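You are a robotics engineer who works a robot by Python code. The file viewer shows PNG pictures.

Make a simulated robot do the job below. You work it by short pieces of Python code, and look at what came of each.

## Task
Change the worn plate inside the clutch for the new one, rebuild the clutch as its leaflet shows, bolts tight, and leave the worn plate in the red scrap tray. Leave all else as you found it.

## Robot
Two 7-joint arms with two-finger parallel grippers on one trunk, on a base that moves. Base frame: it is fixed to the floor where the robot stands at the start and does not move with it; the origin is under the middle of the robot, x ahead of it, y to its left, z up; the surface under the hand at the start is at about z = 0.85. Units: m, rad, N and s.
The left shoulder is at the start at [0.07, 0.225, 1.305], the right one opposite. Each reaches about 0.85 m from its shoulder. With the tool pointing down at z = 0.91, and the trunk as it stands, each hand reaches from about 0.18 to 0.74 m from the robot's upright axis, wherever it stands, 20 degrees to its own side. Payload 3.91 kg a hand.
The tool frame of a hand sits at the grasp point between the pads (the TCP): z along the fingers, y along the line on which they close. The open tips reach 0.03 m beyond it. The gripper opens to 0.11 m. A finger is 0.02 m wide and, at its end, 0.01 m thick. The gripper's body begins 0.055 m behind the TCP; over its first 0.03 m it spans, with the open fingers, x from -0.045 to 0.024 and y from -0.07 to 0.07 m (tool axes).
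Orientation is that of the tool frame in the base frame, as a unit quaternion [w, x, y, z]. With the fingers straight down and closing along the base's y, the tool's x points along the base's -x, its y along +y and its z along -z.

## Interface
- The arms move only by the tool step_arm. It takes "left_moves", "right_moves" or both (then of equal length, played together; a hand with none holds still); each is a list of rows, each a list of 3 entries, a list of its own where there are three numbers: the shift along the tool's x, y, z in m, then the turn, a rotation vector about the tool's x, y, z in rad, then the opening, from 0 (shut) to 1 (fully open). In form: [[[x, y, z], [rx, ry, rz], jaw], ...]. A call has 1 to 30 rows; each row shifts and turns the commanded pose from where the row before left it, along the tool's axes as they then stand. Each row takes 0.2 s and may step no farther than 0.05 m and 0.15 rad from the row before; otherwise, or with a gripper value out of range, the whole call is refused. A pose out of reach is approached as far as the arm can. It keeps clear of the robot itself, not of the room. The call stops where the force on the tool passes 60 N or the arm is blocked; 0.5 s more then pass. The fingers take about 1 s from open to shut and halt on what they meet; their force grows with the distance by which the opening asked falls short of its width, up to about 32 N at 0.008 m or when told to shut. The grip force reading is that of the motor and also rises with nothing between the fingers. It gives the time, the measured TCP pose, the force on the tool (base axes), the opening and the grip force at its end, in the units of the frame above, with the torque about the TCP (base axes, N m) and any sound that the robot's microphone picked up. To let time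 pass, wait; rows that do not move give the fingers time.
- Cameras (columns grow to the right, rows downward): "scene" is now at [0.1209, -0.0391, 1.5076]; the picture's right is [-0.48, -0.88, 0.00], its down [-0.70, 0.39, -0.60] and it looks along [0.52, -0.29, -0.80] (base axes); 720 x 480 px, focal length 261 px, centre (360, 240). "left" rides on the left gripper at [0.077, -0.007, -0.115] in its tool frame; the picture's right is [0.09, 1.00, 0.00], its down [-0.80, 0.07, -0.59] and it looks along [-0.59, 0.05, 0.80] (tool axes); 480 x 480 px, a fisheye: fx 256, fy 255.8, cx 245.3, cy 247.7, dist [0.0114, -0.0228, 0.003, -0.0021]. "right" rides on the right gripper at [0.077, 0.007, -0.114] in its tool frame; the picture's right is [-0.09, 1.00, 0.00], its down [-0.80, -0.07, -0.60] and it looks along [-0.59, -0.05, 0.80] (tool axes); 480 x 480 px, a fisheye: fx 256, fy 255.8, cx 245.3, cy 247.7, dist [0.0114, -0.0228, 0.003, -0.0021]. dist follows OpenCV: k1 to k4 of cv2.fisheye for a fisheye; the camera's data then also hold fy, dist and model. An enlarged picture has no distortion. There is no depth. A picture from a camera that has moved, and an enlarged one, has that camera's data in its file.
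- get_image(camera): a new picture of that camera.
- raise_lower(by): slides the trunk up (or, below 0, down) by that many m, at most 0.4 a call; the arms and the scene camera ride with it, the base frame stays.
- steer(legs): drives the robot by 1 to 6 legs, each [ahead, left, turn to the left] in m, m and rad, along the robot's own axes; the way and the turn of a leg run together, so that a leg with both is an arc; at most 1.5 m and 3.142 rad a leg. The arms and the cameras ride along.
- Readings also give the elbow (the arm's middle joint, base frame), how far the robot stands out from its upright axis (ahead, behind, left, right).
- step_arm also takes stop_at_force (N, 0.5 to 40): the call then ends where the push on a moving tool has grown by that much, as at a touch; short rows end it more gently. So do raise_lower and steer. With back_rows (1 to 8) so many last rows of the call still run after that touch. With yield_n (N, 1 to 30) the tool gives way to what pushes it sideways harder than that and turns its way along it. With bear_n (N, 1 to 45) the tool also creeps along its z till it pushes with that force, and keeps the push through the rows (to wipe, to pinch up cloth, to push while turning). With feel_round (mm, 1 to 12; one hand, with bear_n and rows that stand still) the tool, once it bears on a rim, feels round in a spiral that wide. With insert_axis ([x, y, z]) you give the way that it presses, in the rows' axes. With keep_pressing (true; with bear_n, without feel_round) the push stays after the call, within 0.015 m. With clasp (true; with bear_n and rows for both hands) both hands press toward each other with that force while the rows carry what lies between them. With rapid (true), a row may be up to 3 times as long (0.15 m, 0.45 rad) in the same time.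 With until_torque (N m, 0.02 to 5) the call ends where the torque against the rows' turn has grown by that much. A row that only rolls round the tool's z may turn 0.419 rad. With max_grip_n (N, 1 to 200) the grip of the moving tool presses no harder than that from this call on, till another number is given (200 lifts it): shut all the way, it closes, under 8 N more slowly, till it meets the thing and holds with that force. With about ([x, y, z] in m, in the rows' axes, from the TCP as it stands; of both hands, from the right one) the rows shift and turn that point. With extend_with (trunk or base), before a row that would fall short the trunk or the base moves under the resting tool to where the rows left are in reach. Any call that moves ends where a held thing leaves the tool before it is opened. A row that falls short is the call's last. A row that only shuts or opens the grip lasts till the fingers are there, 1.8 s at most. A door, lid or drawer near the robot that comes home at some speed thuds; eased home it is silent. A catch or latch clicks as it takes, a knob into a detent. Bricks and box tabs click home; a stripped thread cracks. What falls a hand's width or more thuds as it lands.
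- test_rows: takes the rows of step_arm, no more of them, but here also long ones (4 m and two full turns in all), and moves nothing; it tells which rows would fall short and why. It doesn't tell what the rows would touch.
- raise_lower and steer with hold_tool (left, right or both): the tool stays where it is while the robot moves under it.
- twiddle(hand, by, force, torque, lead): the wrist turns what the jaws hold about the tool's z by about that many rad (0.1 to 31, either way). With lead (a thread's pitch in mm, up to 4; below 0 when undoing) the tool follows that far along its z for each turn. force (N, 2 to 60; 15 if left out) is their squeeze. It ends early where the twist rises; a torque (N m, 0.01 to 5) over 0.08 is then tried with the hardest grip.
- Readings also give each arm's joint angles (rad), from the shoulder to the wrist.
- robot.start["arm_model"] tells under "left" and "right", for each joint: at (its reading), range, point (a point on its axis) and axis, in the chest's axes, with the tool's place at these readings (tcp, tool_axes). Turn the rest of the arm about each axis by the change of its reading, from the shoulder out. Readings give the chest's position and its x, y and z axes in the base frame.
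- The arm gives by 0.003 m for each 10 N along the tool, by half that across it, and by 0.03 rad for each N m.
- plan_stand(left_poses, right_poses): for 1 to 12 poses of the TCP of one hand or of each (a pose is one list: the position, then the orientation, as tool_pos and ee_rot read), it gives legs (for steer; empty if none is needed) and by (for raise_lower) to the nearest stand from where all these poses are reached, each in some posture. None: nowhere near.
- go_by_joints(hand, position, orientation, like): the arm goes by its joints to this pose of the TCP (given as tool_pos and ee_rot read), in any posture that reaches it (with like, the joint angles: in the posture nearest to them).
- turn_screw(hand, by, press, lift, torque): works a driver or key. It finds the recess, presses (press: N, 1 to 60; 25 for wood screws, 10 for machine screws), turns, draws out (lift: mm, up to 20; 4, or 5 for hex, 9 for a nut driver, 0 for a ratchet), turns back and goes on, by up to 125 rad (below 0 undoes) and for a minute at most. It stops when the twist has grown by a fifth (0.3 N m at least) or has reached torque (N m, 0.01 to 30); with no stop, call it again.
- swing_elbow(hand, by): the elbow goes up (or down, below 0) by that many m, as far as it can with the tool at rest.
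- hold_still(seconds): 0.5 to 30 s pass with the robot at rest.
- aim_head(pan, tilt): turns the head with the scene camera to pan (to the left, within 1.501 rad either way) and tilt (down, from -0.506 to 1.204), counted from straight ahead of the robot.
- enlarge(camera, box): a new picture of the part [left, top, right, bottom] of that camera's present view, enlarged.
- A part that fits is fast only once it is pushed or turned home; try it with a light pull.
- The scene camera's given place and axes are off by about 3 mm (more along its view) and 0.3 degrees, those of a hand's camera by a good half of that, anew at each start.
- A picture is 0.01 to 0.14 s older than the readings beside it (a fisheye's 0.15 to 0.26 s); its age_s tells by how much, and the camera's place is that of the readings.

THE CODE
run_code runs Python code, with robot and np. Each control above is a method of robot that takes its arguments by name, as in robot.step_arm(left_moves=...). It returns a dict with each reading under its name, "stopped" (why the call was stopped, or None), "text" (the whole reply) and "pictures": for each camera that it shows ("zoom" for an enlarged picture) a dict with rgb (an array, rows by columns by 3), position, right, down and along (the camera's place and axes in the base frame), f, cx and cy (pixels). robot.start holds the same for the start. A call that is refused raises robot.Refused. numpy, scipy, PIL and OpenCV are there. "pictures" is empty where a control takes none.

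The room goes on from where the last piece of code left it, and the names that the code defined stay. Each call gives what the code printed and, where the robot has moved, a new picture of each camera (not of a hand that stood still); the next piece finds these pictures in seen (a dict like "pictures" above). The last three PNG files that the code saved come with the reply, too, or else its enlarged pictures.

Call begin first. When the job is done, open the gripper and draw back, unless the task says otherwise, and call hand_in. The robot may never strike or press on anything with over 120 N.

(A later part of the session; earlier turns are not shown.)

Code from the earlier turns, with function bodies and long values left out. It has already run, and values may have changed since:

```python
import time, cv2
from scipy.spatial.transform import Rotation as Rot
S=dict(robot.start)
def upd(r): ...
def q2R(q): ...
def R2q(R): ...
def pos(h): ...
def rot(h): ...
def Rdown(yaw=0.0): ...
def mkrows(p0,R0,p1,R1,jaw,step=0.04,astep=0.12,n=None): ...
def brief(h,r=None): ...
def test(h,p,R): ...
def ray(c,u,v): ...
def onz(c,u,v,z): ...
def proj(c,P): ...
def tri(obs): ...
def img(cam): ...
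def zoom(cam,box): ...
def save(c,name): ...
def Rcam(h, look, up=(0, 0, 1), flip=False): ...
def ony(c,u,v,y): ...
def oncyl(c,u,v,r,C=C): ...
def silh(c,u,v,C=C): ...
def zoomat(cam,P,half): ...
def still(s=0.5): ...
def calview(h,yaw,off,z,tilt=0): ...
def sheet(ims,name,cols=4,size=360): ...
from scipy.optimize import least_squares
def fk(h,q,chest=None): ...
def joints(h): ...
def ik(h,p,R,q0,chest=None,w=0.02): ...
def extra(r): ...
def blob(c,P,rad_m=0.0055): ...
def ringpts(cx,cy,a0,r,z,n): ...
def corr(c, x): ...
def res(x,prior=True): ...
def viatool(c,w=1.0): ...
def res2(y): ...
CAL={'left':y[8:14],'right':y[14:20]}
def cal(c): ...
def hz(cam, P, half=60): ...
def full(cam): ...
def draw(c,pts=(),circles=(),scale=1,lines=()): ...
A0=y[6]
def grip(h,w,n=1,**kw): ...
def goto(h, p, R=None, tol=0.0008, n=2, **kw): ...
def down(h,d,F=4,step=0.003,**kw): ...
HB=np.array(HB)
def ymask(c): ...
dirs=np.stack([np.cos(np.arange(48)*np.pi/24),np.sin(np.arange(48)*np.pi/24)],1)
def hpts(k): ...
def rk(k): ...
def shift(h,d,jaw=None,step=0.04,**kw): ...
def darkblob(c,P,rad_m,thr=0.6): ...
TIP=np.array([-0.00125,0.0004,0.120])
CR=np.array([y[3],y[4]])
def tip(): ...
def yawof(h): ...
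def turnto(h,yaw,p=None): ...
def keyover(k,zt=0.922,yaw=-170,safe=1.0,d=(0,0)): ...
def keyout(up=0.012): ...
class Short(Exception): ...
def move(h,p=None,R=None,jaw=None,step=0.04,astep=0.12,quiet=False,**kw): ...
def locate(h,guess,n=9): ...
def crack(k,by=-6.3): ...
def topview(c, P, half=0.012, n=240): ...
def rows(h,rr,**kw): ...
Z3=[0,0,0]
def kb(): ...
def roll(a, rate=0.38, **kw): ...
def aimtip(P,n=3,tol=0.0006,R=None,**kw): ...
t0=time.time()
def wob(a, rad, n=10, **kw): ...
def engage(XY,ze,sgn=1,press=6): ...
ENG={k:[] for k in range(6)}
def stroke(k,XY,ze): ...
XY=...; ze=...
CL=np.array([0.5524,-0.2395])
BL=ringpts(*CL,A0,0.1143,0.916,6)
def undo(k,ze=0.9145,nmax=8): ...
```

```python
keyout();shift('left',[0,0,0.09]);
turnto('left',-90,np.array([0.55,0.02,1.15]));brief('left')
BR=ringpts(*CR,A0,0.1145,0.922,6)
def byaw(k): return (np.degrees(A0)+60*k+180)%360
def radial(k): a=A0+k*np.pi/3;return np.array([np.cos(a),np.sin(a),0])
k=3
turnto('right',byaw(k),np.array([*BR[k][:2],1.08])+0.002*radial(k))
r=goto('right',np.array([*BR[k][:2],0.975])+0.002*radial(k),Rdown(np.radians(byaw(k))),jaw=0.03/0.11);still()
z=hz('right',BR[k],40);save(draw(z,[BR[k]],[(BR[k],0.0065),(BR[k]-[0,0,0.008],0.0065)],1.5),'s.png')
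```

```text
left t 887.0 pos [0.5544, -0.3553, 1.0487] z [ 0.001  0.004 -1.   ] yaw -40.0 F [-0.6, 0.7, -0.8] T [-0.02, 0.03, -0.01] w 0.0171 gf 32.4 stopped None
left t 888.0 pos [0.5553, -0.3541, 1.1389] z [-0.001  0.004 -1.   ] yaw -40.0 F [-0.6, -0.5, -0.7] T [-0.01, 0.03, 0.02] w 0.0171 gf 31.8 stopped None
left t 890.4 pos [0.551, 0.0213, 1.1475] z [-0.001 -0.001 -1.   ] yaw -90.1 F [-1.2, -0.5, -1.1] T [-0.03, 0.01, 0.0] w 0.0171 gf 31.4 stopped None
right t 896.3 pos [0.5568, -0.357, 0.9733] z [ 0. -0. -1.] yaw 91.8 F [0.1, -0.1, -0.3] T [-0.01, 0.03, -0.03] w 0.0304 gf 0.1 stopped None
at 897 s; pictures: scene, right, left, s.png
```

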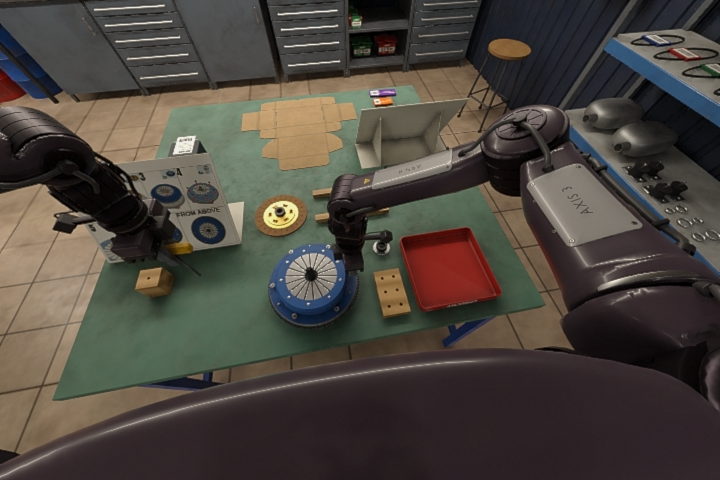

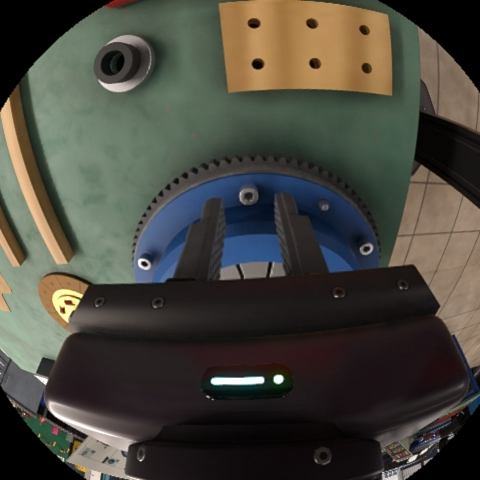

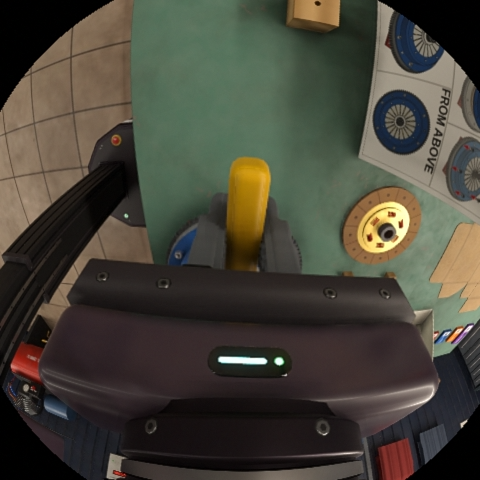

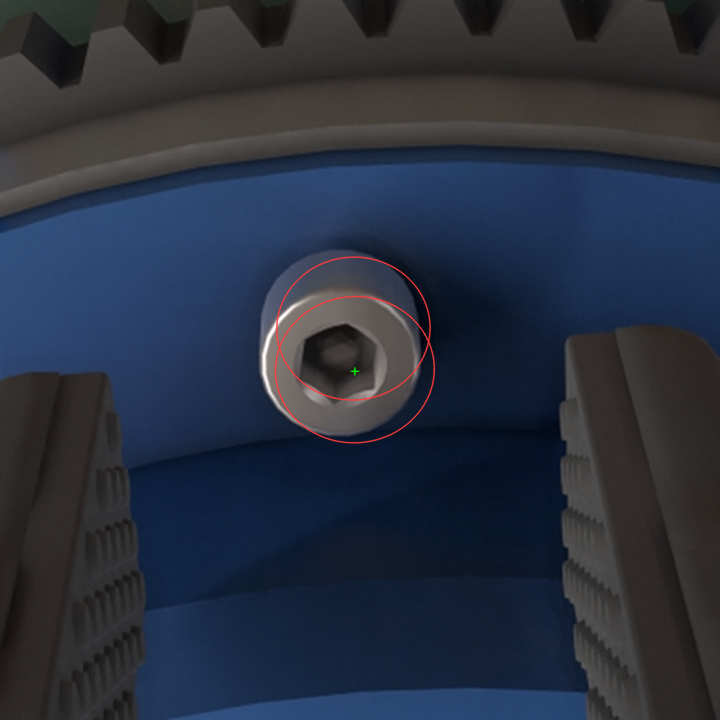

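```python
def headfit(c,P,fitz=False,R_=0.0065,Hh=0.008):
    rgb=cv2.GaussianBlur(c['rgb'],(3,3),0).astype(float);bl=(rgb[...,2]-rgb[...,0])/(rgb[...,2]+rgb[...,0]+10)
    uv=proj(c,P-[0,0,Hh/2]);d=(P-c['position'])@c['along'];rp=0.0115*c['f']/d
    yy,xx=np.mgrid[:480,:480];rr=np.hypot(xx-uv[0],yy-uv[1])
    b=np.median(bl[(rr>rp*0.85)&(rr<rp)]);m=((bl<b*0.72)&(rr<rp)).astype(np.uint8)
    m=cv2.morphologyEx(m,cv2.MORPH_OPEN,np.ones((3,3),np.uint8))
    cn=max(cv2.findContours(m,cv2.RETR_EXTERNAL,cv2.CHAIN_APPROX_NONE)[0],key=cv2.contourArea)[:,0,:]+0.5
    sup=(cn@dirs.T).max(0)+0.5
    def f(g):
        pts=np.vstack([ringpts(g[0],g[1],0,R_-0.0003,P[2],48),ringpts(g[0],g[1],0,R_,P[2]-0.0005,48),ringpts(g[0],g[1],0,R_,P[2]-Hh,48)])
        return (proj(c,pts)@dirs.T).max(0)-sup
    s=least_squares(f,P[:2],x_scale=0.001,loss='cauchy',f_scale=2)
    return np.array([*s.x,P[2]]),np.median(abs(s.fun))
P3,e=headfit(z,BR[3]);print(P3,BR[3],e)
def pickbolt(k,P,yaw):
    R=Rdown(np.radians(yaw));p=np.array([*P[:2],0.9445])+0.0015*radial(k)
    r=goto('right',p+[0,0,0.012],R,stop_at_force=5)
    if r['stopped']: raise Short('touch')
    r=goto('right',p,R,stop_at_force=5)
    if r['stopped']: raise Short('touch')
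    grip('right',0.0,max_grip_n=15);still();brief('right')
    g=(pos('right').copy(),rot('right').copy())
    r=shift('right',[0,0,0.018],step=0.002,stop_at_force=5)
    return g,r
G3,r=pickbolt(3,P3,byaw(3))
z=hz('right',pos('right')+[0,0,-0.03],40)
```

```text
[ 0.55730832 -0.35529857  0.922     ] [ 0.55622621 -0.35458422  0.922     ] 2.0988550617967974
right t 898.7 pos [0.5593, -0.3566, 0.9549] z [-0.002  0.007 -1.   ] yaw 91.8 F [0.9, 0.6, -0.1] T [-0.02, 0.03, -0.01] w 0.0304 gf 0.0 stopped None
right t 900.6 pos [0.5576, -0.359, 0.944] z [ 0.008  0.003 -1.   ] yaw 91.5 F [-0.2, 0.3, -0.4] T [-0.04, 0.03, 0.04] w 0.0304 gf 0.2 stopped None
right t 903.1 pos [0.5567, -0.358, 0.9463] z [-0.001  0.001 -1.   ] yaw 91.6 F [-3.1, 0.5, -0.1] T [0.05, 0.07, 0.0] w 0.0123 gf 12.4 stopped None
right t 905.6 pos [0.5574, -0.3581, 0.9622] z [ 0.004 -0.001 -1.   ] yaw 91.3 F [-0.3, -0.3, -1.0] T [0.01, 0.01, 0.03] w 0.0122 gf 15.6 stopped None
at 906 s; pictures: scene, right, 559_zoom.png
```

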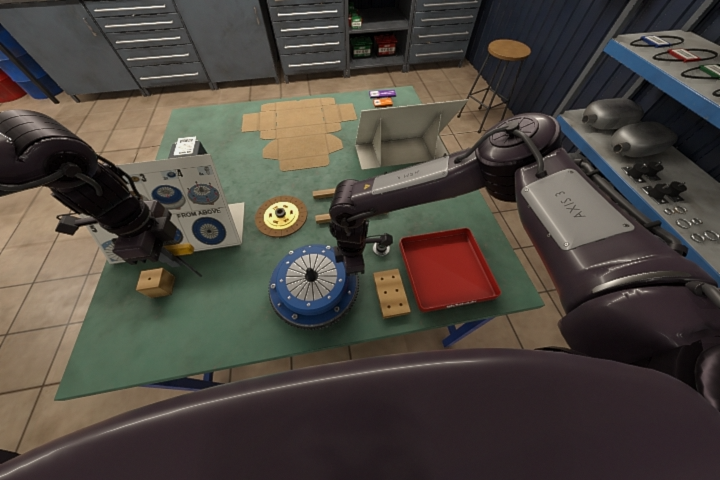

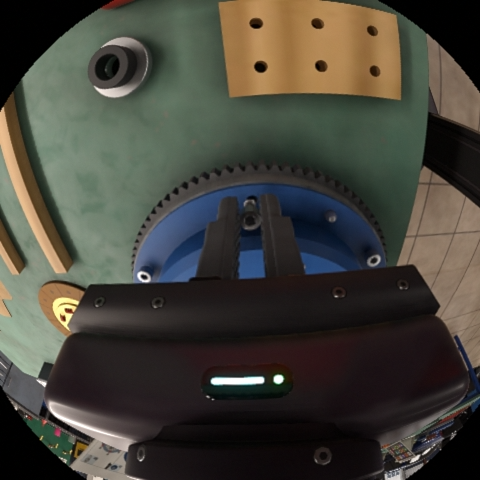

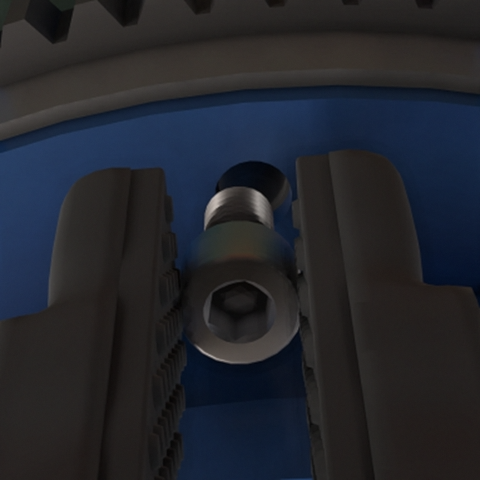

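```python
def toolcirc(c,p,r,n=48):
    return c['tp']+(ringpts(p[0],p[1],0,r,p[2],n+1)[np.r_[:n+1,0]])@c['tR'].T
def onplane_tool(c,u,v,zt):
    d=c['tR'].T@ray(c,u,v);o=c['tR'].T@(c['position']-c['tp']);return o+d*(zt-o[2])/d[2]
for zt in (0.022,0.024,0.026): print(onplane_tool(z,240.5,310,zt).round(4))
hp=onplane_tool(z,240.5,310,0.024)
save(draw(z,[],[],2,[toolcirc(z,hp,0.0065),toolcirc(z,hp+[0,0,0.008],0.0065),toolcirc(z,hp+[0,0,0.022],0.004)]),'s0.png')
shift('right',[0,0,0.03])
HB[:,2]=0.870;HB[0,:2]=HB[1,:2]*2-HB[2,:2]
r=goto('right',np.array([*HB[0][:2],0.99]),Rdown(np.radians(92)))
r=goto('right',np.array([*HB[0][:2],0.93]),Rdown(np.radians(92)));still()
z2=hz('right',pos('right')+[0,0,-0.045],40)
save(draw(z2,[],[(HB[0],0.005)],2,[toolcirc(z2,hp,0.0065),toolcirc(z2,hp+[0,0,0.008],0.0065),toolcirc(z2,hp+[0,0,0.022],0.004)]),'s.png')
```

```text
[-0.0032 -0.0001  0.022 ]
[-0.0044 -0.0002  0.024 ]
[-0.0056 -0.0002  0.026 ]
right t 906.2 pos [0.5584, -0.3599, 0.993] z [ 0.004 -0.001 -1.   ] yaw 91.3 F [0.1, 0.5, 0.0] T [0.02, 0.0, 0.0] w 0.0122 gf 15.4 stopped None
right t 908.7 pos [0.5459, -0.4828, 0.9902] z [-0.007 -0.007 -1.   ] yaw 92.1 F [0.3, 0.2, -0.6] T [0.03, 0.0, -0.01] w 0.0122 gf 15.8 stopped None
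right t 910.6 pos [0.5461, -0.4832, 0.931] z [-0.004  0.001 -1.   ] yaw 91.9 F [0.2, 0.5, -0.8] T [0.01, -0.02, 0.0] w 0.0122 gf 15.5 stopped None
at 911 s; pictures: scene, right, s0.png, s.png
```

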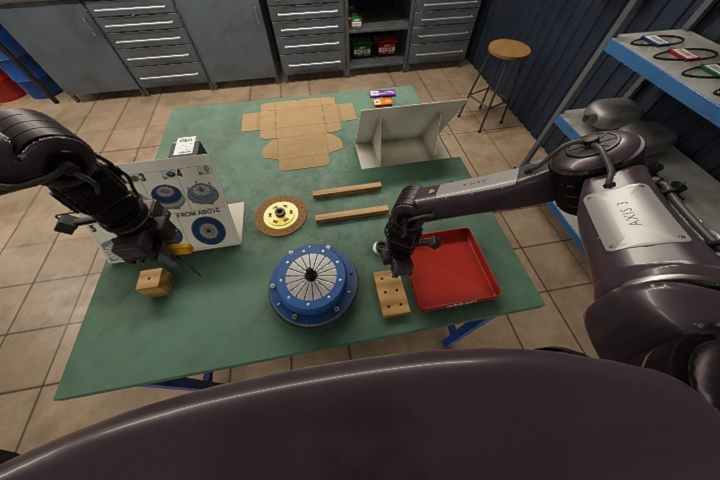

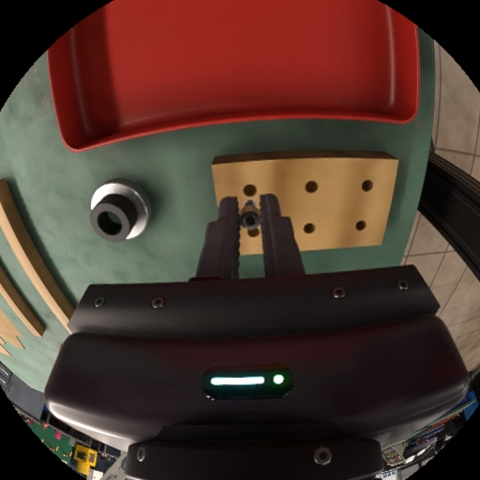

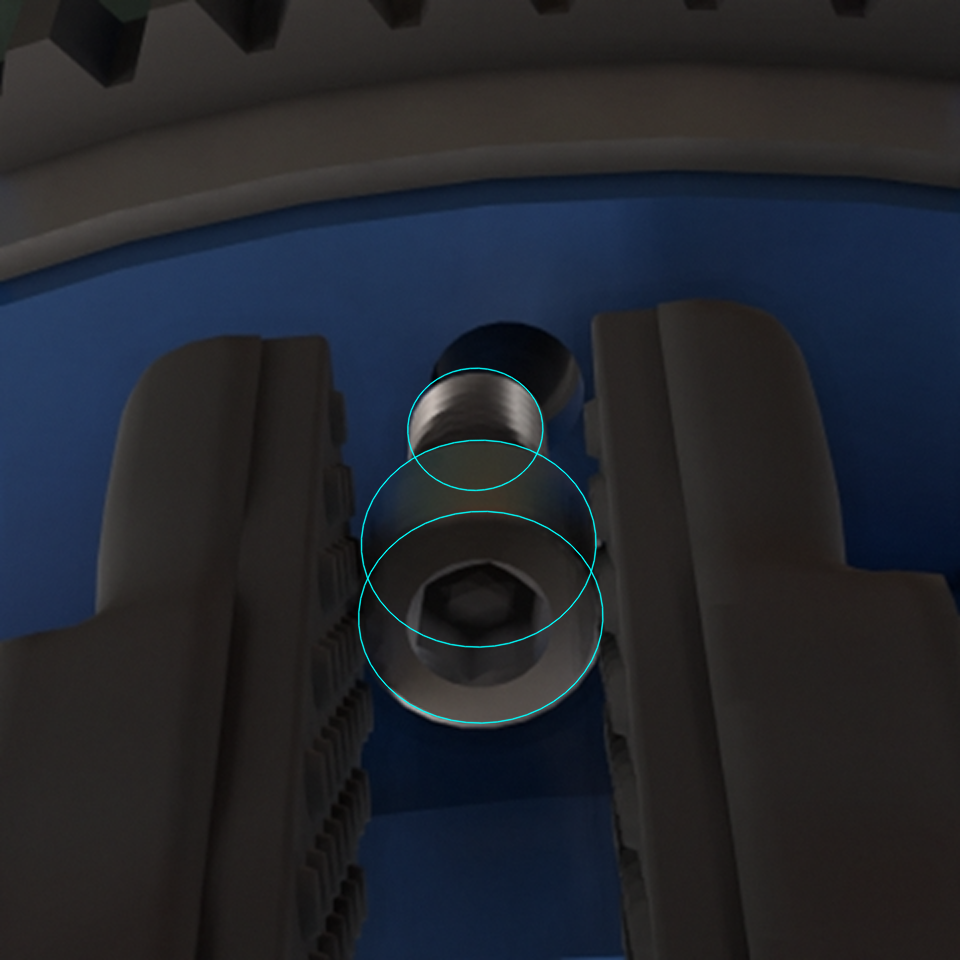

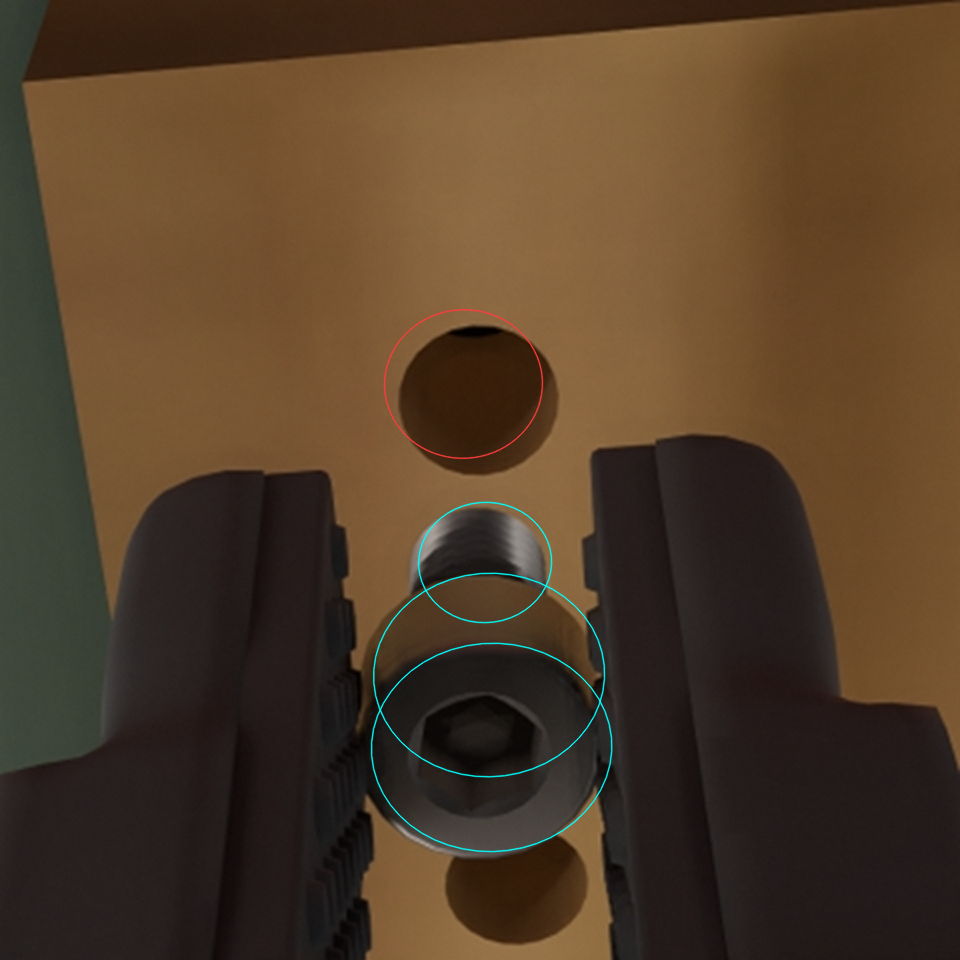

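```python
def cal(c):
    if c.get('cam','scene')=='scene' or c.get('caled'): return c
    d=corr(viatool(c,1.0),CAL[c['cam']]);d['caled']=True;return d
from scipy.ndimage import map_coordinates
def circscore(c,G,centres,r,Rm=np.eye(3),dr=0.0003,arc=None,sign=0,cap=40):
    a=np.linspace(0,2*np.pi,60,endpoint=False) if arc is None else arc
    u=np.stack([np.cos(a),np.sin(a),0*a],1)@Rm.T
    def smp(rad):
        uv=proj(c,(centres[:,None]+u[None]*rad).reshape(-1,3))-0.5
        return np.stack([map_coordinates(G[...,i],[uv[:,1],uv[:,0]],order=1,mode='nearest') for i in range(3)],-1).reshape(len(centres),-1,3)
    d=smp(r+dr)-smp(r-dr)
    if sign: return np.clip(sign*d.mean(2),-cap,cap).mean(1)
    return np.minimum(np.linalg.norm(d,axis=2),cap).mean(1)
def circfit(c,P,r,search=0.004,Rm=np.eye(3),more=(),**kw):
    G=cv2.GaussianBlur(c['rgb'].astype(np.float32),(0,0),1.0);P=np.array(P,float)
    for s_,st in((search,search/12),(search/8,search/64)):
        t=np.arange(-s_,s_+st/2,st);g=np.array([[a,b,0] for a in t for b in t])@Rm.T+P
        sc=circscore(c,G,g,r,Rm,**kw)
        for dz,r2,kw2 in more: sc=sc+circscore(c,G,g+Rm@np.array([0,0,dz]),r2,Rm,**kw2)
        P=g[sc.argmax()]
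    return P,sc.max()
def inhand(c,zt,x0=-0.002):
    P,sc=circfit(c,c['tp']+c['tR']@np.array([x0,0,zt]),0.0064,0.005,c['tR'],more=[(0,0.0038,dict(cap=25)),(0.008,0.0065,dict(cap=15,arc=np.linspace(-1.2,1.2,20)))],cap=25)
    return c['tR'].T@(P-c['tp']),sc
z2=hz('right',pos('right')+[0,0,-0.045],40)
hp,sc=inhand(z2,0.023);Hh,sc2=circfit(z2,HB[0],0.005,sign=1);print(hp,sc,Hh,sc2)
def boltdraw(c,hp,Hh,rh=0.005): return draw(c,[],[(Hh,rh)],1,[toolcirc(c,hp,0.0065),toolcirc(c,hp+[0,0,0.008],0.0065),toolcirc(c,hp+[0,0,0.022],0.004)])
i1=boltdraw(z2,hp,Hh)
def servo(h,off,P,n=4,tol=0.0005,R=None,gain=1.0,**kw):
    # bring the tool-frame point off to P
    for i in range(n):
        e=np.array(P)-(pos(h)+rot(h)@off)
        if np.linalg.norm(e[:2])<tol and abs(e[2])<0.0012: break
        r=move(h,pos(h)+e*(gain if i else 1),None,quiet=True,**kw)
        if r['stopped']: break
    return np.array(P)-(pos(h)+rot(h)@off)
e=servo('right',hp+[0,0,0.022],Hh+[0,0,0.004],gain=0.7);print(e);still()
z3=hz('right',pos('right')+[0,0,-0.045],40)
sheet([i1,boltdraw(z3,hp,Hh)],'s.png',2,600)
```

```text
[-0.00442187 -0.00049479  0.023     ] 55.471474 [ 0.54524158 -0.4823179   0.87      ] 40.0
[-1.21090582e-03  8.55881786e-05 -5.04933919e-04]
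at 913 s; pictures: scene, right, s.png
```

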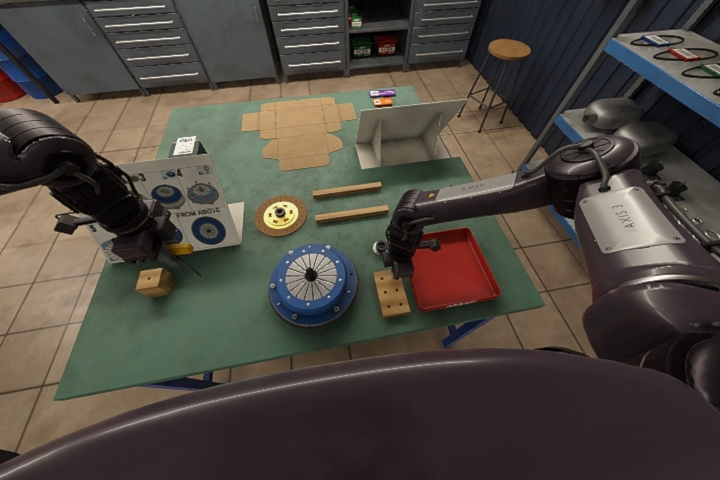

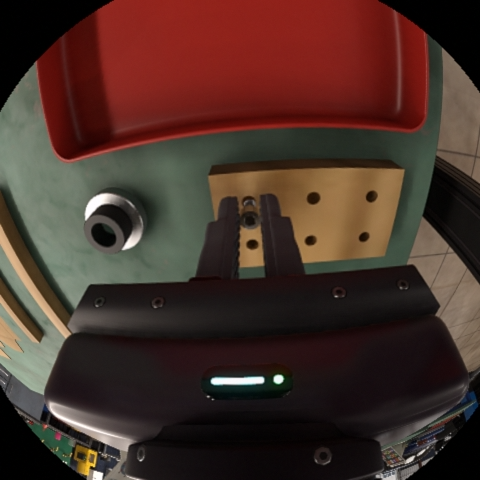

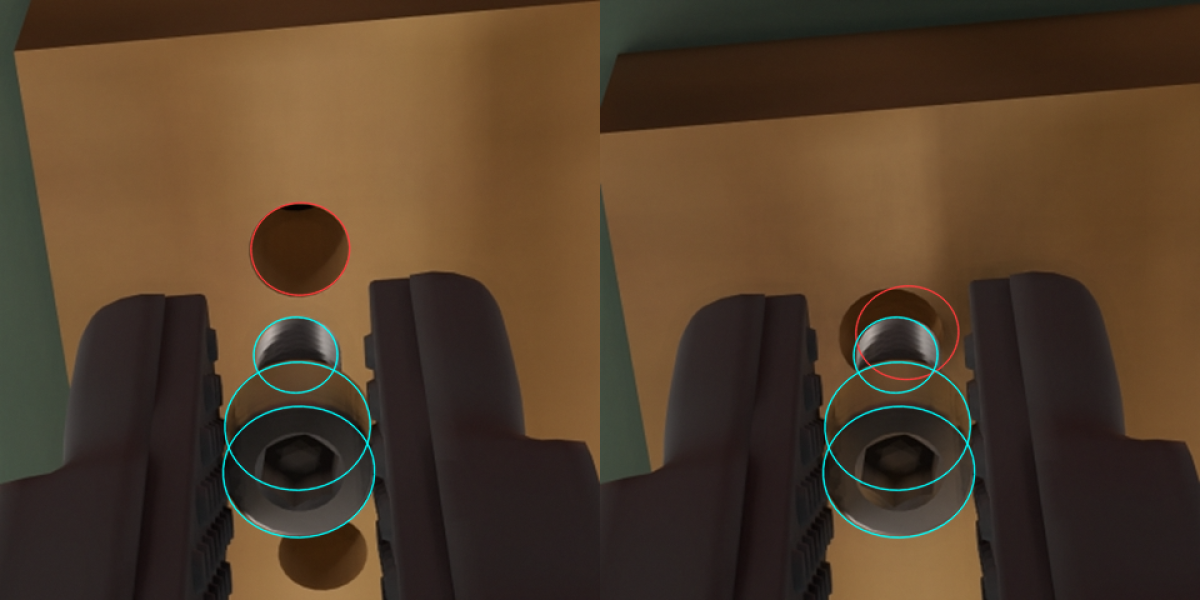

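```python
def rel(h,d,step=0.04,**kw):
    # pure relative shift in base axes, no trimming
    d=np.array(d,float);n=int(max(1,np.ceil(np.linalg.norm(d)/step)));v=rot(h).T@d/n
    return rows(h,[(v,Z3)]*n,**kw)
def alignhole(hp,Hg,rh=0.005,n=3,tol=0.0004,sign=1):
    for i in range(n):
        still();c=hz('right',pos('right')+[0,0,-0.045],40)
        a0=np.arctan2(c['tR'][1,0],c['tR'][0,0])
        Hh,sc=circfit(c,Hg,rh,0.003,sign=sign,arc=a0+np.linspace(-1.5,1.5,40))
        e=Hh-(c['tp']+c['tR']@(hp+[0,0,0.022]));print('   hole err',(e*1000).round(1),'score %.0f'%sc)
        if np.linalg.norm(e[:2])<tol: break
        if i<n-1 or np.linalg.norm(e[:2])<0.0015: rel('right',[e[0],e[1],0])
    return c,Hh,e
c,Hh,e=alignhole(hp,Hh)
r=rel('right',[0,0,-0.022],step=0.0015,stop_at_force=3);brief('right')
z=hz('right',pos('right')+[0,0,-0.03],40)
sheet([boltdraw(c,hp,Hh),z],'s.png',2,600)
```

```text
hole err [ 0.4  0.1 -4.5] score 33
   hole err [ 0.4  0.1 -4.5] score 32
   hole err [ 0.4  0.1 -4.5] score 33
   >> stopped in row 13 (right hand): the force on the tool changed by as much as was asked; the commanded pose now lies on the row's line, as far along as the tool got
right t 918.8 pos [0.5461, -0.4858, 0.9013] z [-0.004  0.001 -1.   ] yaw 91.9 F [0.4, -0.1, -0.2] T [-0.01, -0.01, 0.03] w 0.0122 gf 16.3 stopped stopped in row 13 (right hand): the force on the tool changed by as much as was asked; the commanded pose now lies on the row's line, as far along as the tool got
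at 919 s; pictures: scene, right, s.png
```

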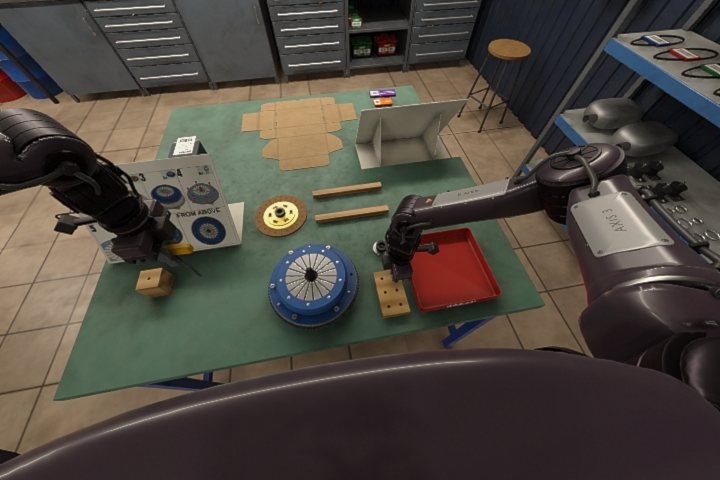

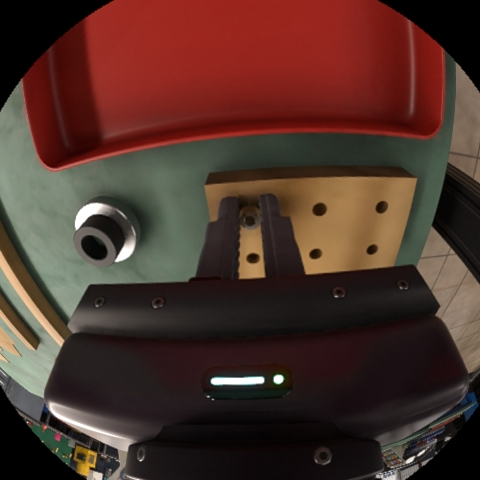

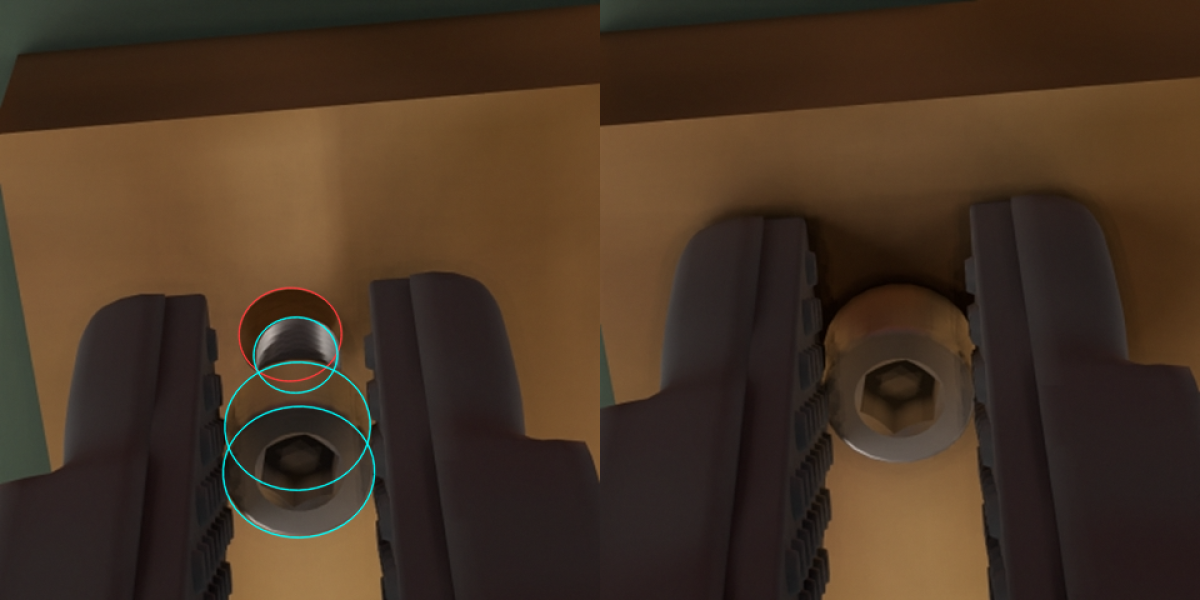

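```python
grip('right',0.024);rel('right',[0,0,0.03],step=0.01)
r=move('right',[0.52,-0.66,1.12],Rdown(np.radians(90)))
def aimtip(P,n=2,tol=0.0012,R=None,**kw):
    for i in range(n):
        Rt=Rdown(np.radians(yawof('left'))) if R is None else R
        e=np.array(P)-tip()
        if np.linalg.norm(e[:2])<tol and abs(e[2])<0.0015 and abs(rot('left')[:2,2]).max()<0.009: break
        move('left',np.array(P)-Rt@TIP,Rt,quiet=True,**kw)
undo(0)
z=hz('scene',BL[0]+[0,0,0.005],40)
```

```text
right t 923.1 pos [0.5203, -0.6593, 1.1197] z [ 0.    -0.008 -1.   ] yaw 90.3 F [0.8, -0.6, -0.2] T [-0.01, 0.0, 0.05] w 0.0239 gf 0.1 stopped None
   >> left hand out of reach, approached as far as the arm can: row 1 (row 1: joint 3, 7 at its end (1 is at the shoulder); short by 0.003 m and 0.017 rad)
left t 933.6 pos [0.5477, -0.127, 1.0439] z [-0.002 -0.    -1.   ] yaw 25.3 F [-0.2, 0.2, -0.7] T [-0.03, 0.06, -0.02] w 0.0171 gf 32.2 stopped None
Traceback (most recent call last):
  File "code45", line 10, in <module>
    undo(0)
    ~~~~^^^
  File "code39", line 5, in undo
    keyover(k,zt=ze+0.0095,yaw=-335);XY=BL[k][:2];zs_=[]
    ~~~~~~~^^^^^^^^^^^^^^^^^^^^^^^^^
  File "code27", line 26, in keyover
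    move('left',pos('left')+e,None,quiet=True,stop_at_force=5)
    ~~~~^^^^^^^^^^^^^^^^^^^^^^^^^^^^^^^^^^^^^^^^^^^^^^^^^^^^^^
  File "code30", line 6, in move
    if 'out of reach' in r['text'] or (r['stopped'] and not kw): brief(h);raise Short(r['stopped'] or 'out of reach')
                                                                          ^^^^^^^^^^^^^^^^^^^^^^^^^^^^^^^^^^^^^^^^^^^
Short: out of reach
at 934 s; pictures: scene, right, left
```

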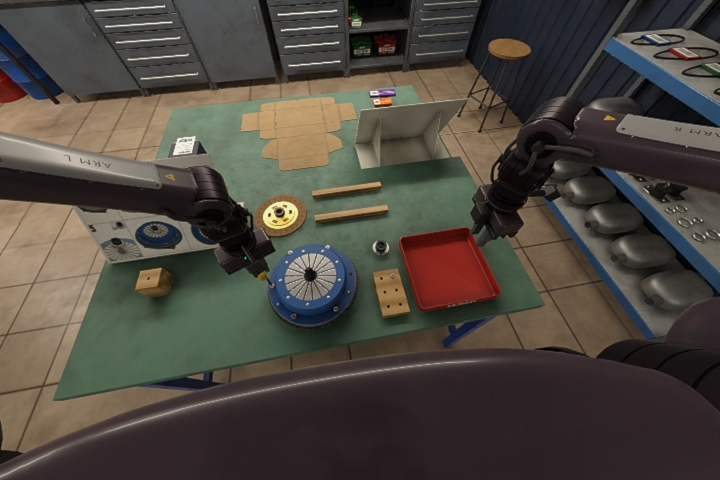

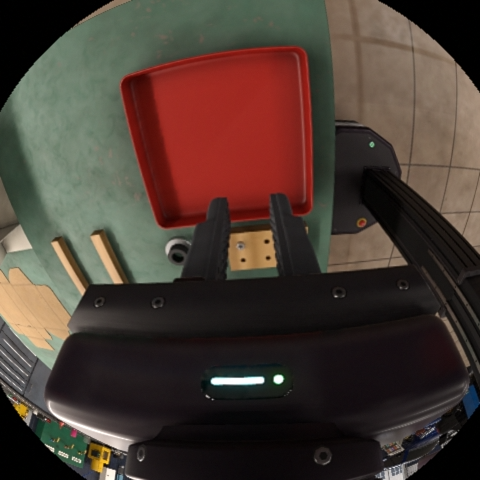

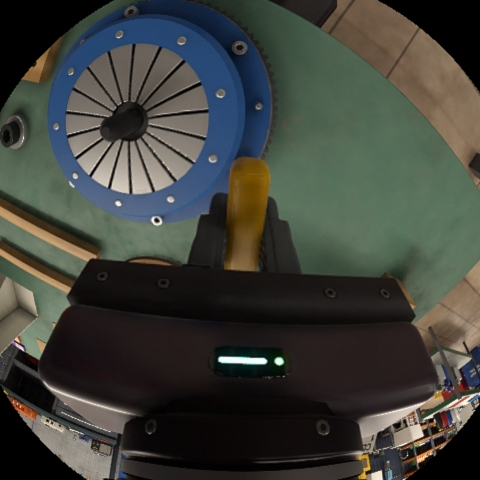

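```python
def keyover(k,zt=0.922,yaw=-170,safe=1.0,d=(0,0)):
    R=Rdown(np.radians(yaw));xy=BL[k][:2]+np.array(d)
    if np.linalg.norm(tip()[:2]-xy)>0.01:
        if tip()[2]<safe-0.002: rel('left',[0,0,safe-tip()[2]])
        turnto('left',yaw,np.array([*xy,safe])-R@TIP)
        move('left',np.array([*xy,zt+0.012])-R@TIP,R,quiet=True)
    else: roll(yaw-yawof('left'))
    move('left',np.array([*xy,zt])-R@TIP,R,quiet=True,stop_at_force=5)
    print('over',k,'tip',tip().round(4),'aim',xy.round(4))
def engage(ze,sgn=1,press=6):
    rows('left',[(Z3,Z3)]*7,bear_n=press);log=[tip()[2]]
    for rad,a in((0.0008,30),(0.0015,35),(0.0022,35),(0.003,35),(0.0015,35),(0.0022,35)):
        if log[-1]<ze+0.002: break
        wob(sgn*a,rad,bear_n=press);log.append(tip()[2])
    ok=log[-1]<ze+0.002
    print('   engage',np.round(log,4),ok,end='');return ok
def stroke(k,ze,YA,YB,first=False):
    if not first:
        rel('left',[0,0,max(0.003,ze+0.0085-tip()[2])],step=0.003,stop_at_force=10)
        roll(YA-yawof('left'));rel('left',[0,0,-0.002])
    if not engage(ze): return None
    a=YB-yawof('left');roll(a/2,bear_n=4);f1=np.array(S['left_force']);p1=tip();roll(a/2,bear_n=4);f2=np.array(S['left_force']);kb()
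    ENG[k]+=[p1[:2],tip()[:2]]
    f=(f1+f2)[:2]/2
    if np.linalg.norm(f)>1.2: rel('left',[*(f*0.0004),0])
    return tip()[2]
def undo(k,ze=0.9145,YA=-315,YB=-20,nmax=9):
    if tip()[2]<0.921: keyout()
    keyover(k,zt=ze+0.0065,yaw=YA);zs_=[]
    for i in range(nmax):
        z_=stroke(k,ze,YA,YB,i==0)
        if z_ is None: print('no engage');return False
        ze=z_;zs_.append(ze)
        if i>=5 and zs_[-1]-zs_[-3]<0.0012 and ze>0.9165: break
    print(k,np.round(zs_,4),np.mean(ENG[k],0).round(4),BL[k].round(4));return True
undo(0)
z=hz('scene',BL[0]+[0,0,0.005],40)
```

```text
over 0 tip [ 0.548  -0.1251  0.9196] aim [ 0.5486 -0.1253]
   engage [0.9164] True   t 941.0 tip [ 0.5474 -0.1246  0.9159] yaw -19.9 F [-0.3, 0.4, 2.0] T [-0.02, -0.08, -0.01] j [ 1.25  0.79 -1.56  1.75 -1.39 -0.27  2.15]
   engage [0.9181 0.9187 0.918  0.9148] True   t 959.3 tip [ 0.5472 -0.1265  0.916 ] yaw -20.3 F [0.5, -0.7, 1.8] T [-0.09, -0.02, -0.01] j [ 1.24  0.79 -1.52  1.75 -1.42 -0.26  2.14]
   engage [0.9201 0.9203 0.919  0.9168] True   t 977.4 tip [ 0.5487 -0.1258  0.9156] yaw -19.9 F [-0.1, -0.3, 4.3] T [0.02, 0.03, 0.02] j [ 1.22  0.79 -1.52  1.74 -1.42 -0.27  2.14]
   engage [0.9193 0.9212 0.9197 0.9201 0.9167] True   t 997.7 tip [ 0.5486 -0.1251  0.9182] yaw -19.7 F [-0.3, 0.1, 3.6] T [0.02, 0.12, -0.05] j [ 1.24  0.79 -1.53  1.74 -1.41 -0.26  2.14]
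   engage [0.9216 0.9197] True   t 1010.8 tip [ 0.5468 -0.1256  0.9175] yaw -19.5 F [-0.1, 0.1, 4.8] T [0.01, 0.02, 0.01] j [ 1.23  0.78 -1.52  1.74 -1.42 -0.27  2.15]
   engage [0.9177] True   t 1021.5 tip [ 0.5484 -0.1259  0.9184] yaw -19.7 F [-0.4, -0.9, 3.5] T [-0.07, 0.07, -0.03] j [ 1.23  0.79 -1.52  1.74 -1.41 -0.26  2.14]
0 [0.9159 0.916  0.9156 0.9182 0.9175 0.9184] [ 0.5483 -0.1256] [ 0.5486 -0.1253  0.916 ]
at 1021 s; pictures: scene, left, 655_zoom.png
```

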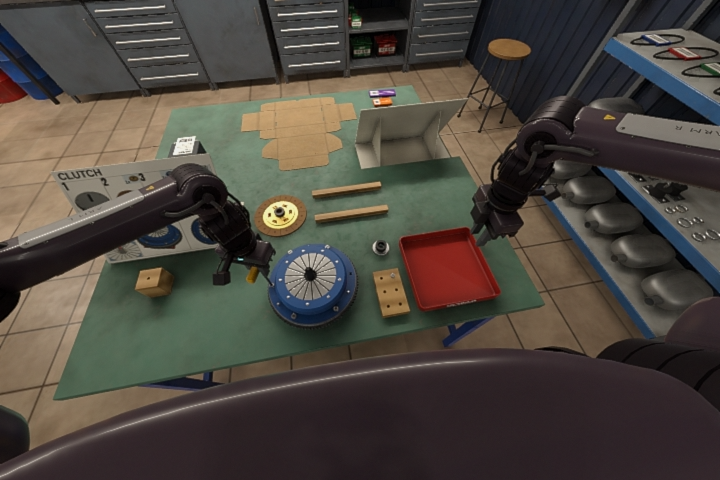

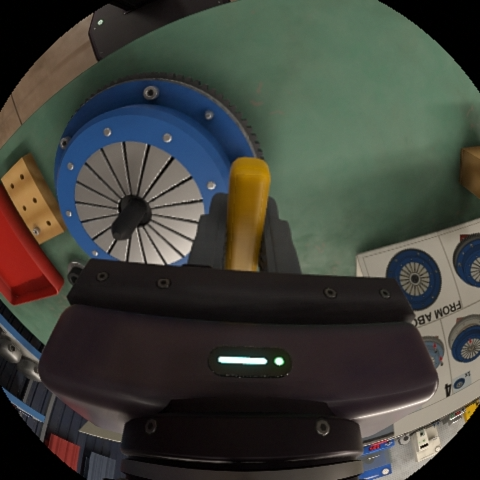

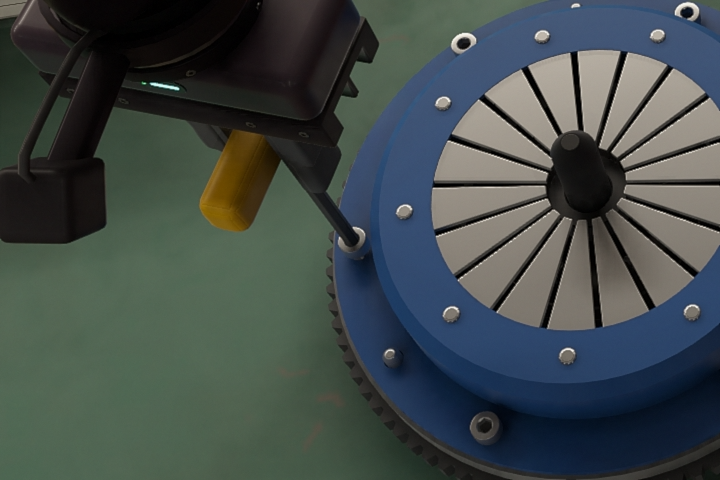

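```python
undo(1,YA=-315,YB=-25)
```

```text
left t 1022.9 pos [0.5458, -0.1241, 1.0495] z [ 0.002 -0.002 -1.   ] yaw -20.0 F [0.2, 1.3, -0.7] T [-0.04, 0.02, -0.03] w 0.017 gf 32.1 stopped None
over 1 tip [ 0.4513 -0.1849  0.9209] aim [ 0.4516 -0.1857]
   engage [0.9167 0.9137] True   t 1042.5 tip [ 0.4523 -0.1859  0.9161] yaw -24.6 F [0.6, 0.8, 2.0] T [-0.02, -0.13, -0.02] j [ 1.2   0.72 -1.63  2.04 -1.42 -0.39  2.43]
   engage [0.9183 0.9185 0.9142] True   t 1058.0 tip [ 0.4517 -0.1858  0.9167] yaw -25.0 F [0.4, 0.4, 3.4] T [-0.03, -0.08, 0.03] j [ 1.19  0.72 -1.61  2.04 -1.44 -0.4   2.43]
   engage [0.9186] True   t 1068.6 tip [ 0.4521 -0.1866  0.917 ] yaw -25.0 F [1.8, -0.4, 3.7] T [-0.03, -0.18, -0.01] j [ 1.21  0.73 -1.61  2.06 -1.44 -0.39  2.44]
   engage [0.9192 0.9194 0.9165] True   t 1084.7 tip [ 0.4506 -0.1862  0.9168] yaw -24.8 F [-0.5, 0.3, 4.0] T [-0.08, 0.06, -0.05] j [ 1.23  0.73 -1.63  2.05 -1.43 -0.36  2.44]
   engage [0.9196 0.9199 0.9176] True   t 1100.3 tip [ 0.4517 -0.1855  0.9175] yaw -25.0 F [-0.2, 0.5, 4.2] T [0.04, 0.0, 0.01] j [ 1.19  0.72 -1.61  2.04 -1.44 -0.39  2.43]
   engage [0.921  0.9181] True   t 1113.1 tip [ 0.4509 -0.1866  0.9172] yaw -24.8 F [-0.2, 0.0, 4.0] T [0.0, 0.09, 0.03] j [ 1.22  0.72 -1.63  2.04 -1.43 -0.37  2.43]
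1 [0.9161 0.9167 0.917  0.9168 0.9175 0.9172] [ 0.4514 -0.186 ] [ 0.4516 -0.1857  0.916 ]
at 1113 s; pictures: scene, left
```

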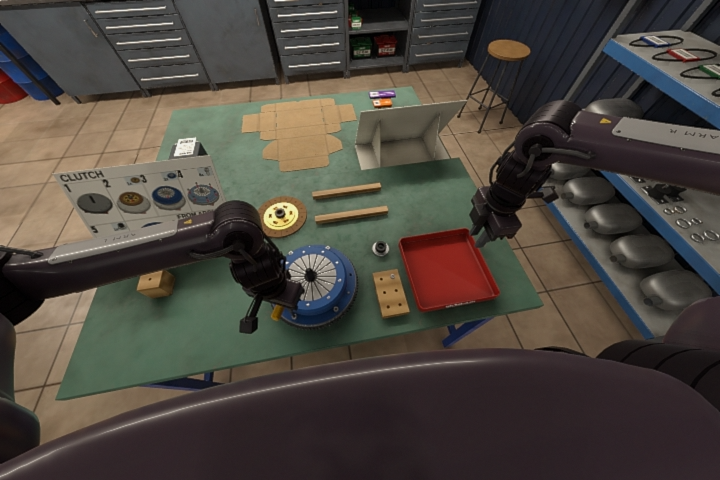

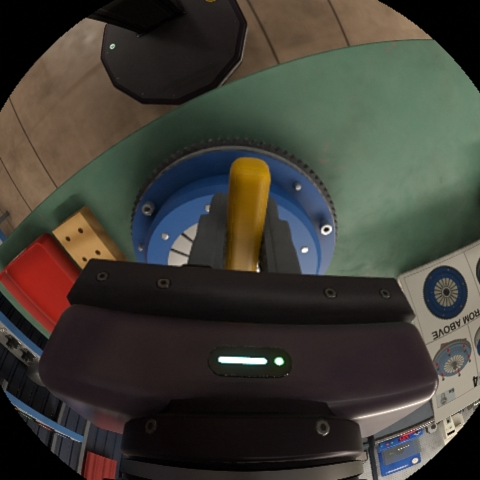

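```python
undo(2,YA=-335,YB=-45)
```

```text
left t 1114.7 pos [0.4505, -0.1865, 1.0487] z [-0.005  0.007 -1.   ] yaw -24.7 F [-0.2, 0.9, -1.1] T [-0.05, -0.01, 0.03] w 0.017 gf 32.4 stopped None
over 2 tip [ 0.4542 -0.3008  0.9228] aim [ 0.4554 -0.2999]
   engage [0.9167 0.9157] True   t 1135.8 tip [ 0.4564 -0.3002  0.9143] yaw -44.8 F [1.7, 0.2, 4.6] T [0.02, -0.17, -0.02] j [ 1.29  0.32 -1.7   1.84 -1.42 -0.32  2.3 ]
   engage [0.9182 0.9188 0.9139] True   t 1151.7 tip [ 0.4554 -0.2997  0.9154] yaw -45.0 F [0.3, 0.4, 4.2] T [0.02, -0.04, -0.03] j [ 1.29  0.33 -1.69  1.84 -1.44 -0.32  2.29]
   engage [0.919  0.9185 0.9158] True   t 1167.1 tip [ 0.4554 -0.2999  0.9155] yaw -44.6 F [0.4, 0.8, 3.8] T [0.11, -0.1, -0.01] j [ 1.27  0.33 -1.67  1.83 -1.45 -0.32  2.29]
   engage [0.9203 0.9199 0.9165] True   t 1182.9 tip [ 0.4547 -0.3004  0.9176] yaw -44.6 F [0.1, 1.6, 4.5] T [0.2, -0.06, 0.0] j [ 1.29  0.32 -1.69  1.84 -1.44 -0.32  2.31]
   engage [0.9204 0.9204 0.9176] True   t 1198.8 tip [ 0.4549 -0.2994  0.9189] yaw -44.7 F [0.8, 1.2, 2.9] T [0.1, -0.14, -0.01] j [ 1.28  0.32 -1.68  1.84 -1.45 -0.33  2.3 ]
   engage [0.9198] True   t 1209.2 tip [ 0.4559 -0.3011  0.9177] yaw -44.9 F [0.2, 0.4, 2.4] T [-0.03, -0.06, 0.03] j [ 1.29  0.33 -1.7   1.86 -1.43 -0.32  2.3 ]
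2 [0.9143 0.9154 0.9155 0.9175 0.9189 0.9177] [ 0.4557 -0.3001] [ 0.4554 -0.2999  0.916 ]
at 1209 s; pictures: scene, left
```

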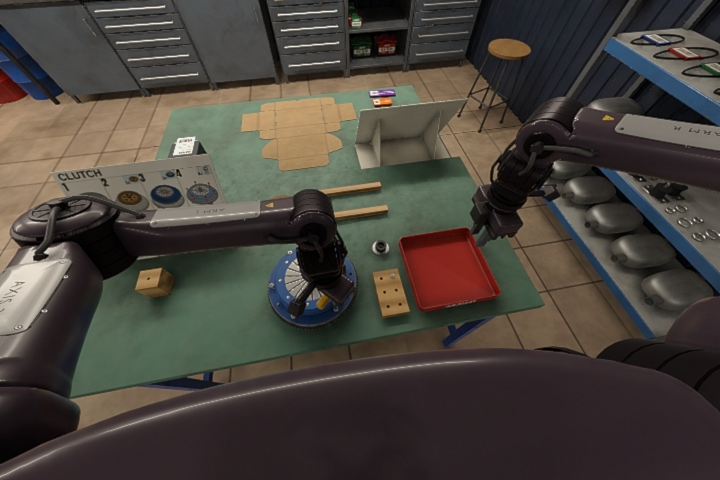

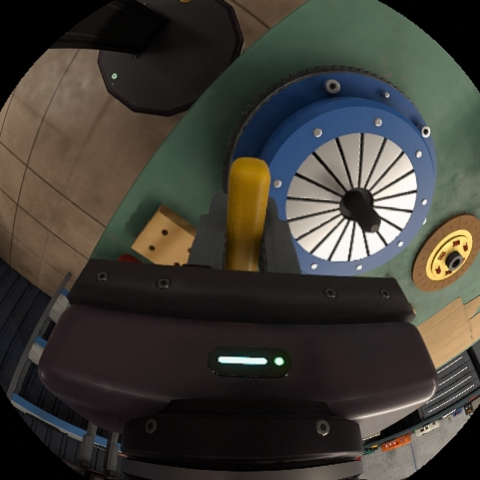

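```python
undo(4,YA=-335,YB=-45)
keyout();rel('left',[0,0,0.09])
turnto('left',-90,np.array([0.52,0.02,1.15]));brief('left')
```

```text
left t 1210.7 pos [0.4536, -0.2995, 1.0477] z [-0.006 -0.004 -1.   ] yaw -45.0 F [0.5, 0.5, -0.4] T [-0.01, -0.01, -0.01] w 0.017 gf 32.2 stopped None
over 4 tip [ 0.654  -0.2944  0.92  ] aim [ 0.6532 -0.2933]
   engage [0.9171 0.9138] True   t 1231.3 tip [ 0.6533 -0.2919  0.9151] yaw -44.9 F [-0.9, 0.4, 6.4] T [0.1, 0.02, 0.04] j [ 1.24  0.09 -1.41  0.9  -1.47 -0.34  1.55]
   engage [0.9186 0.9192 0.9147] True   t 1247.2 tip [ 0.6536 -0.2934  0.9154] yaw -45.0 F [1.7, 1.0, 4.5] T [0.14, -0.2, -0.01] j [ 1.22  0.1  -1.37  0.93 -1.48 -0.38  1.55]
   engage [0.918  0.9182 0.9169] True   t 1263.5 tip [ 0.653  -0.2925  0.9167] yaw -44.6 F [0.2, 0.5, 4.0] T [0.06, -0.03, 0.03] j [ 1.23  0.1  -1.37  0.93 -1.48 -0.36  1.56]
   engage [0.9197 0.9201 0.9164] True   t 1279.1 tip [ 0.6529 -0.2934  0.9175] yaw -44.7 F [-0.3, -0.4, 5.0] T [0.03, -0.08, -0.01] j [ 1.25  0.1  -1.4   0.93 -1.48 -0.33  1.57]
   engage [0.9205 0.9205 0.9167] True   t 1294.4 tip [ 0.6542 -0.2931  0.9186] yaw -44.4 F [-0.3, 1.1, 2.4] T [0.07, -0.05, 0.03] j [ 1.25  0.1  -1.4   0.94 -1.48 -0.34  1.58]
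   engage [0.9213 0.9177] True   t 1307.5 tip [ 0.6535 -0.2931  0.9176] yaw -45.0 F [0.5, 0.2, 2.7] T [0.01, 0.02, -0.04] j [ 1.24  0.11 -1.38  0.94 -1.48 -0.35  1.56]
4 [0.9151 0.9154 0.9167 0.9175 0.9185 0.9176] [ 0.6535 -0.2932] [ 0.6532 -0.2933  0.916 ]
left t 1308.8 pos [0.6529, -0.2913, 1.0495] z [-0.002 -0.006 -1.   ] yaw -45.0 F [0.5, -0.4, -0.3] T [-0.01, 0.0, 0.02] w 0.017 gf 32.2 stopped None
left t 1312.9 pos [0.5199, 0.0212, 1.1522] z [-0.004  0.004 -1.   ] yaw -90.2 F [0.3, 0.0, -0.7] T [0.03, 0.03, 0.02] w 0.017 gf 31.6 stopped None
at 1313 s; pictures: scene, left
```

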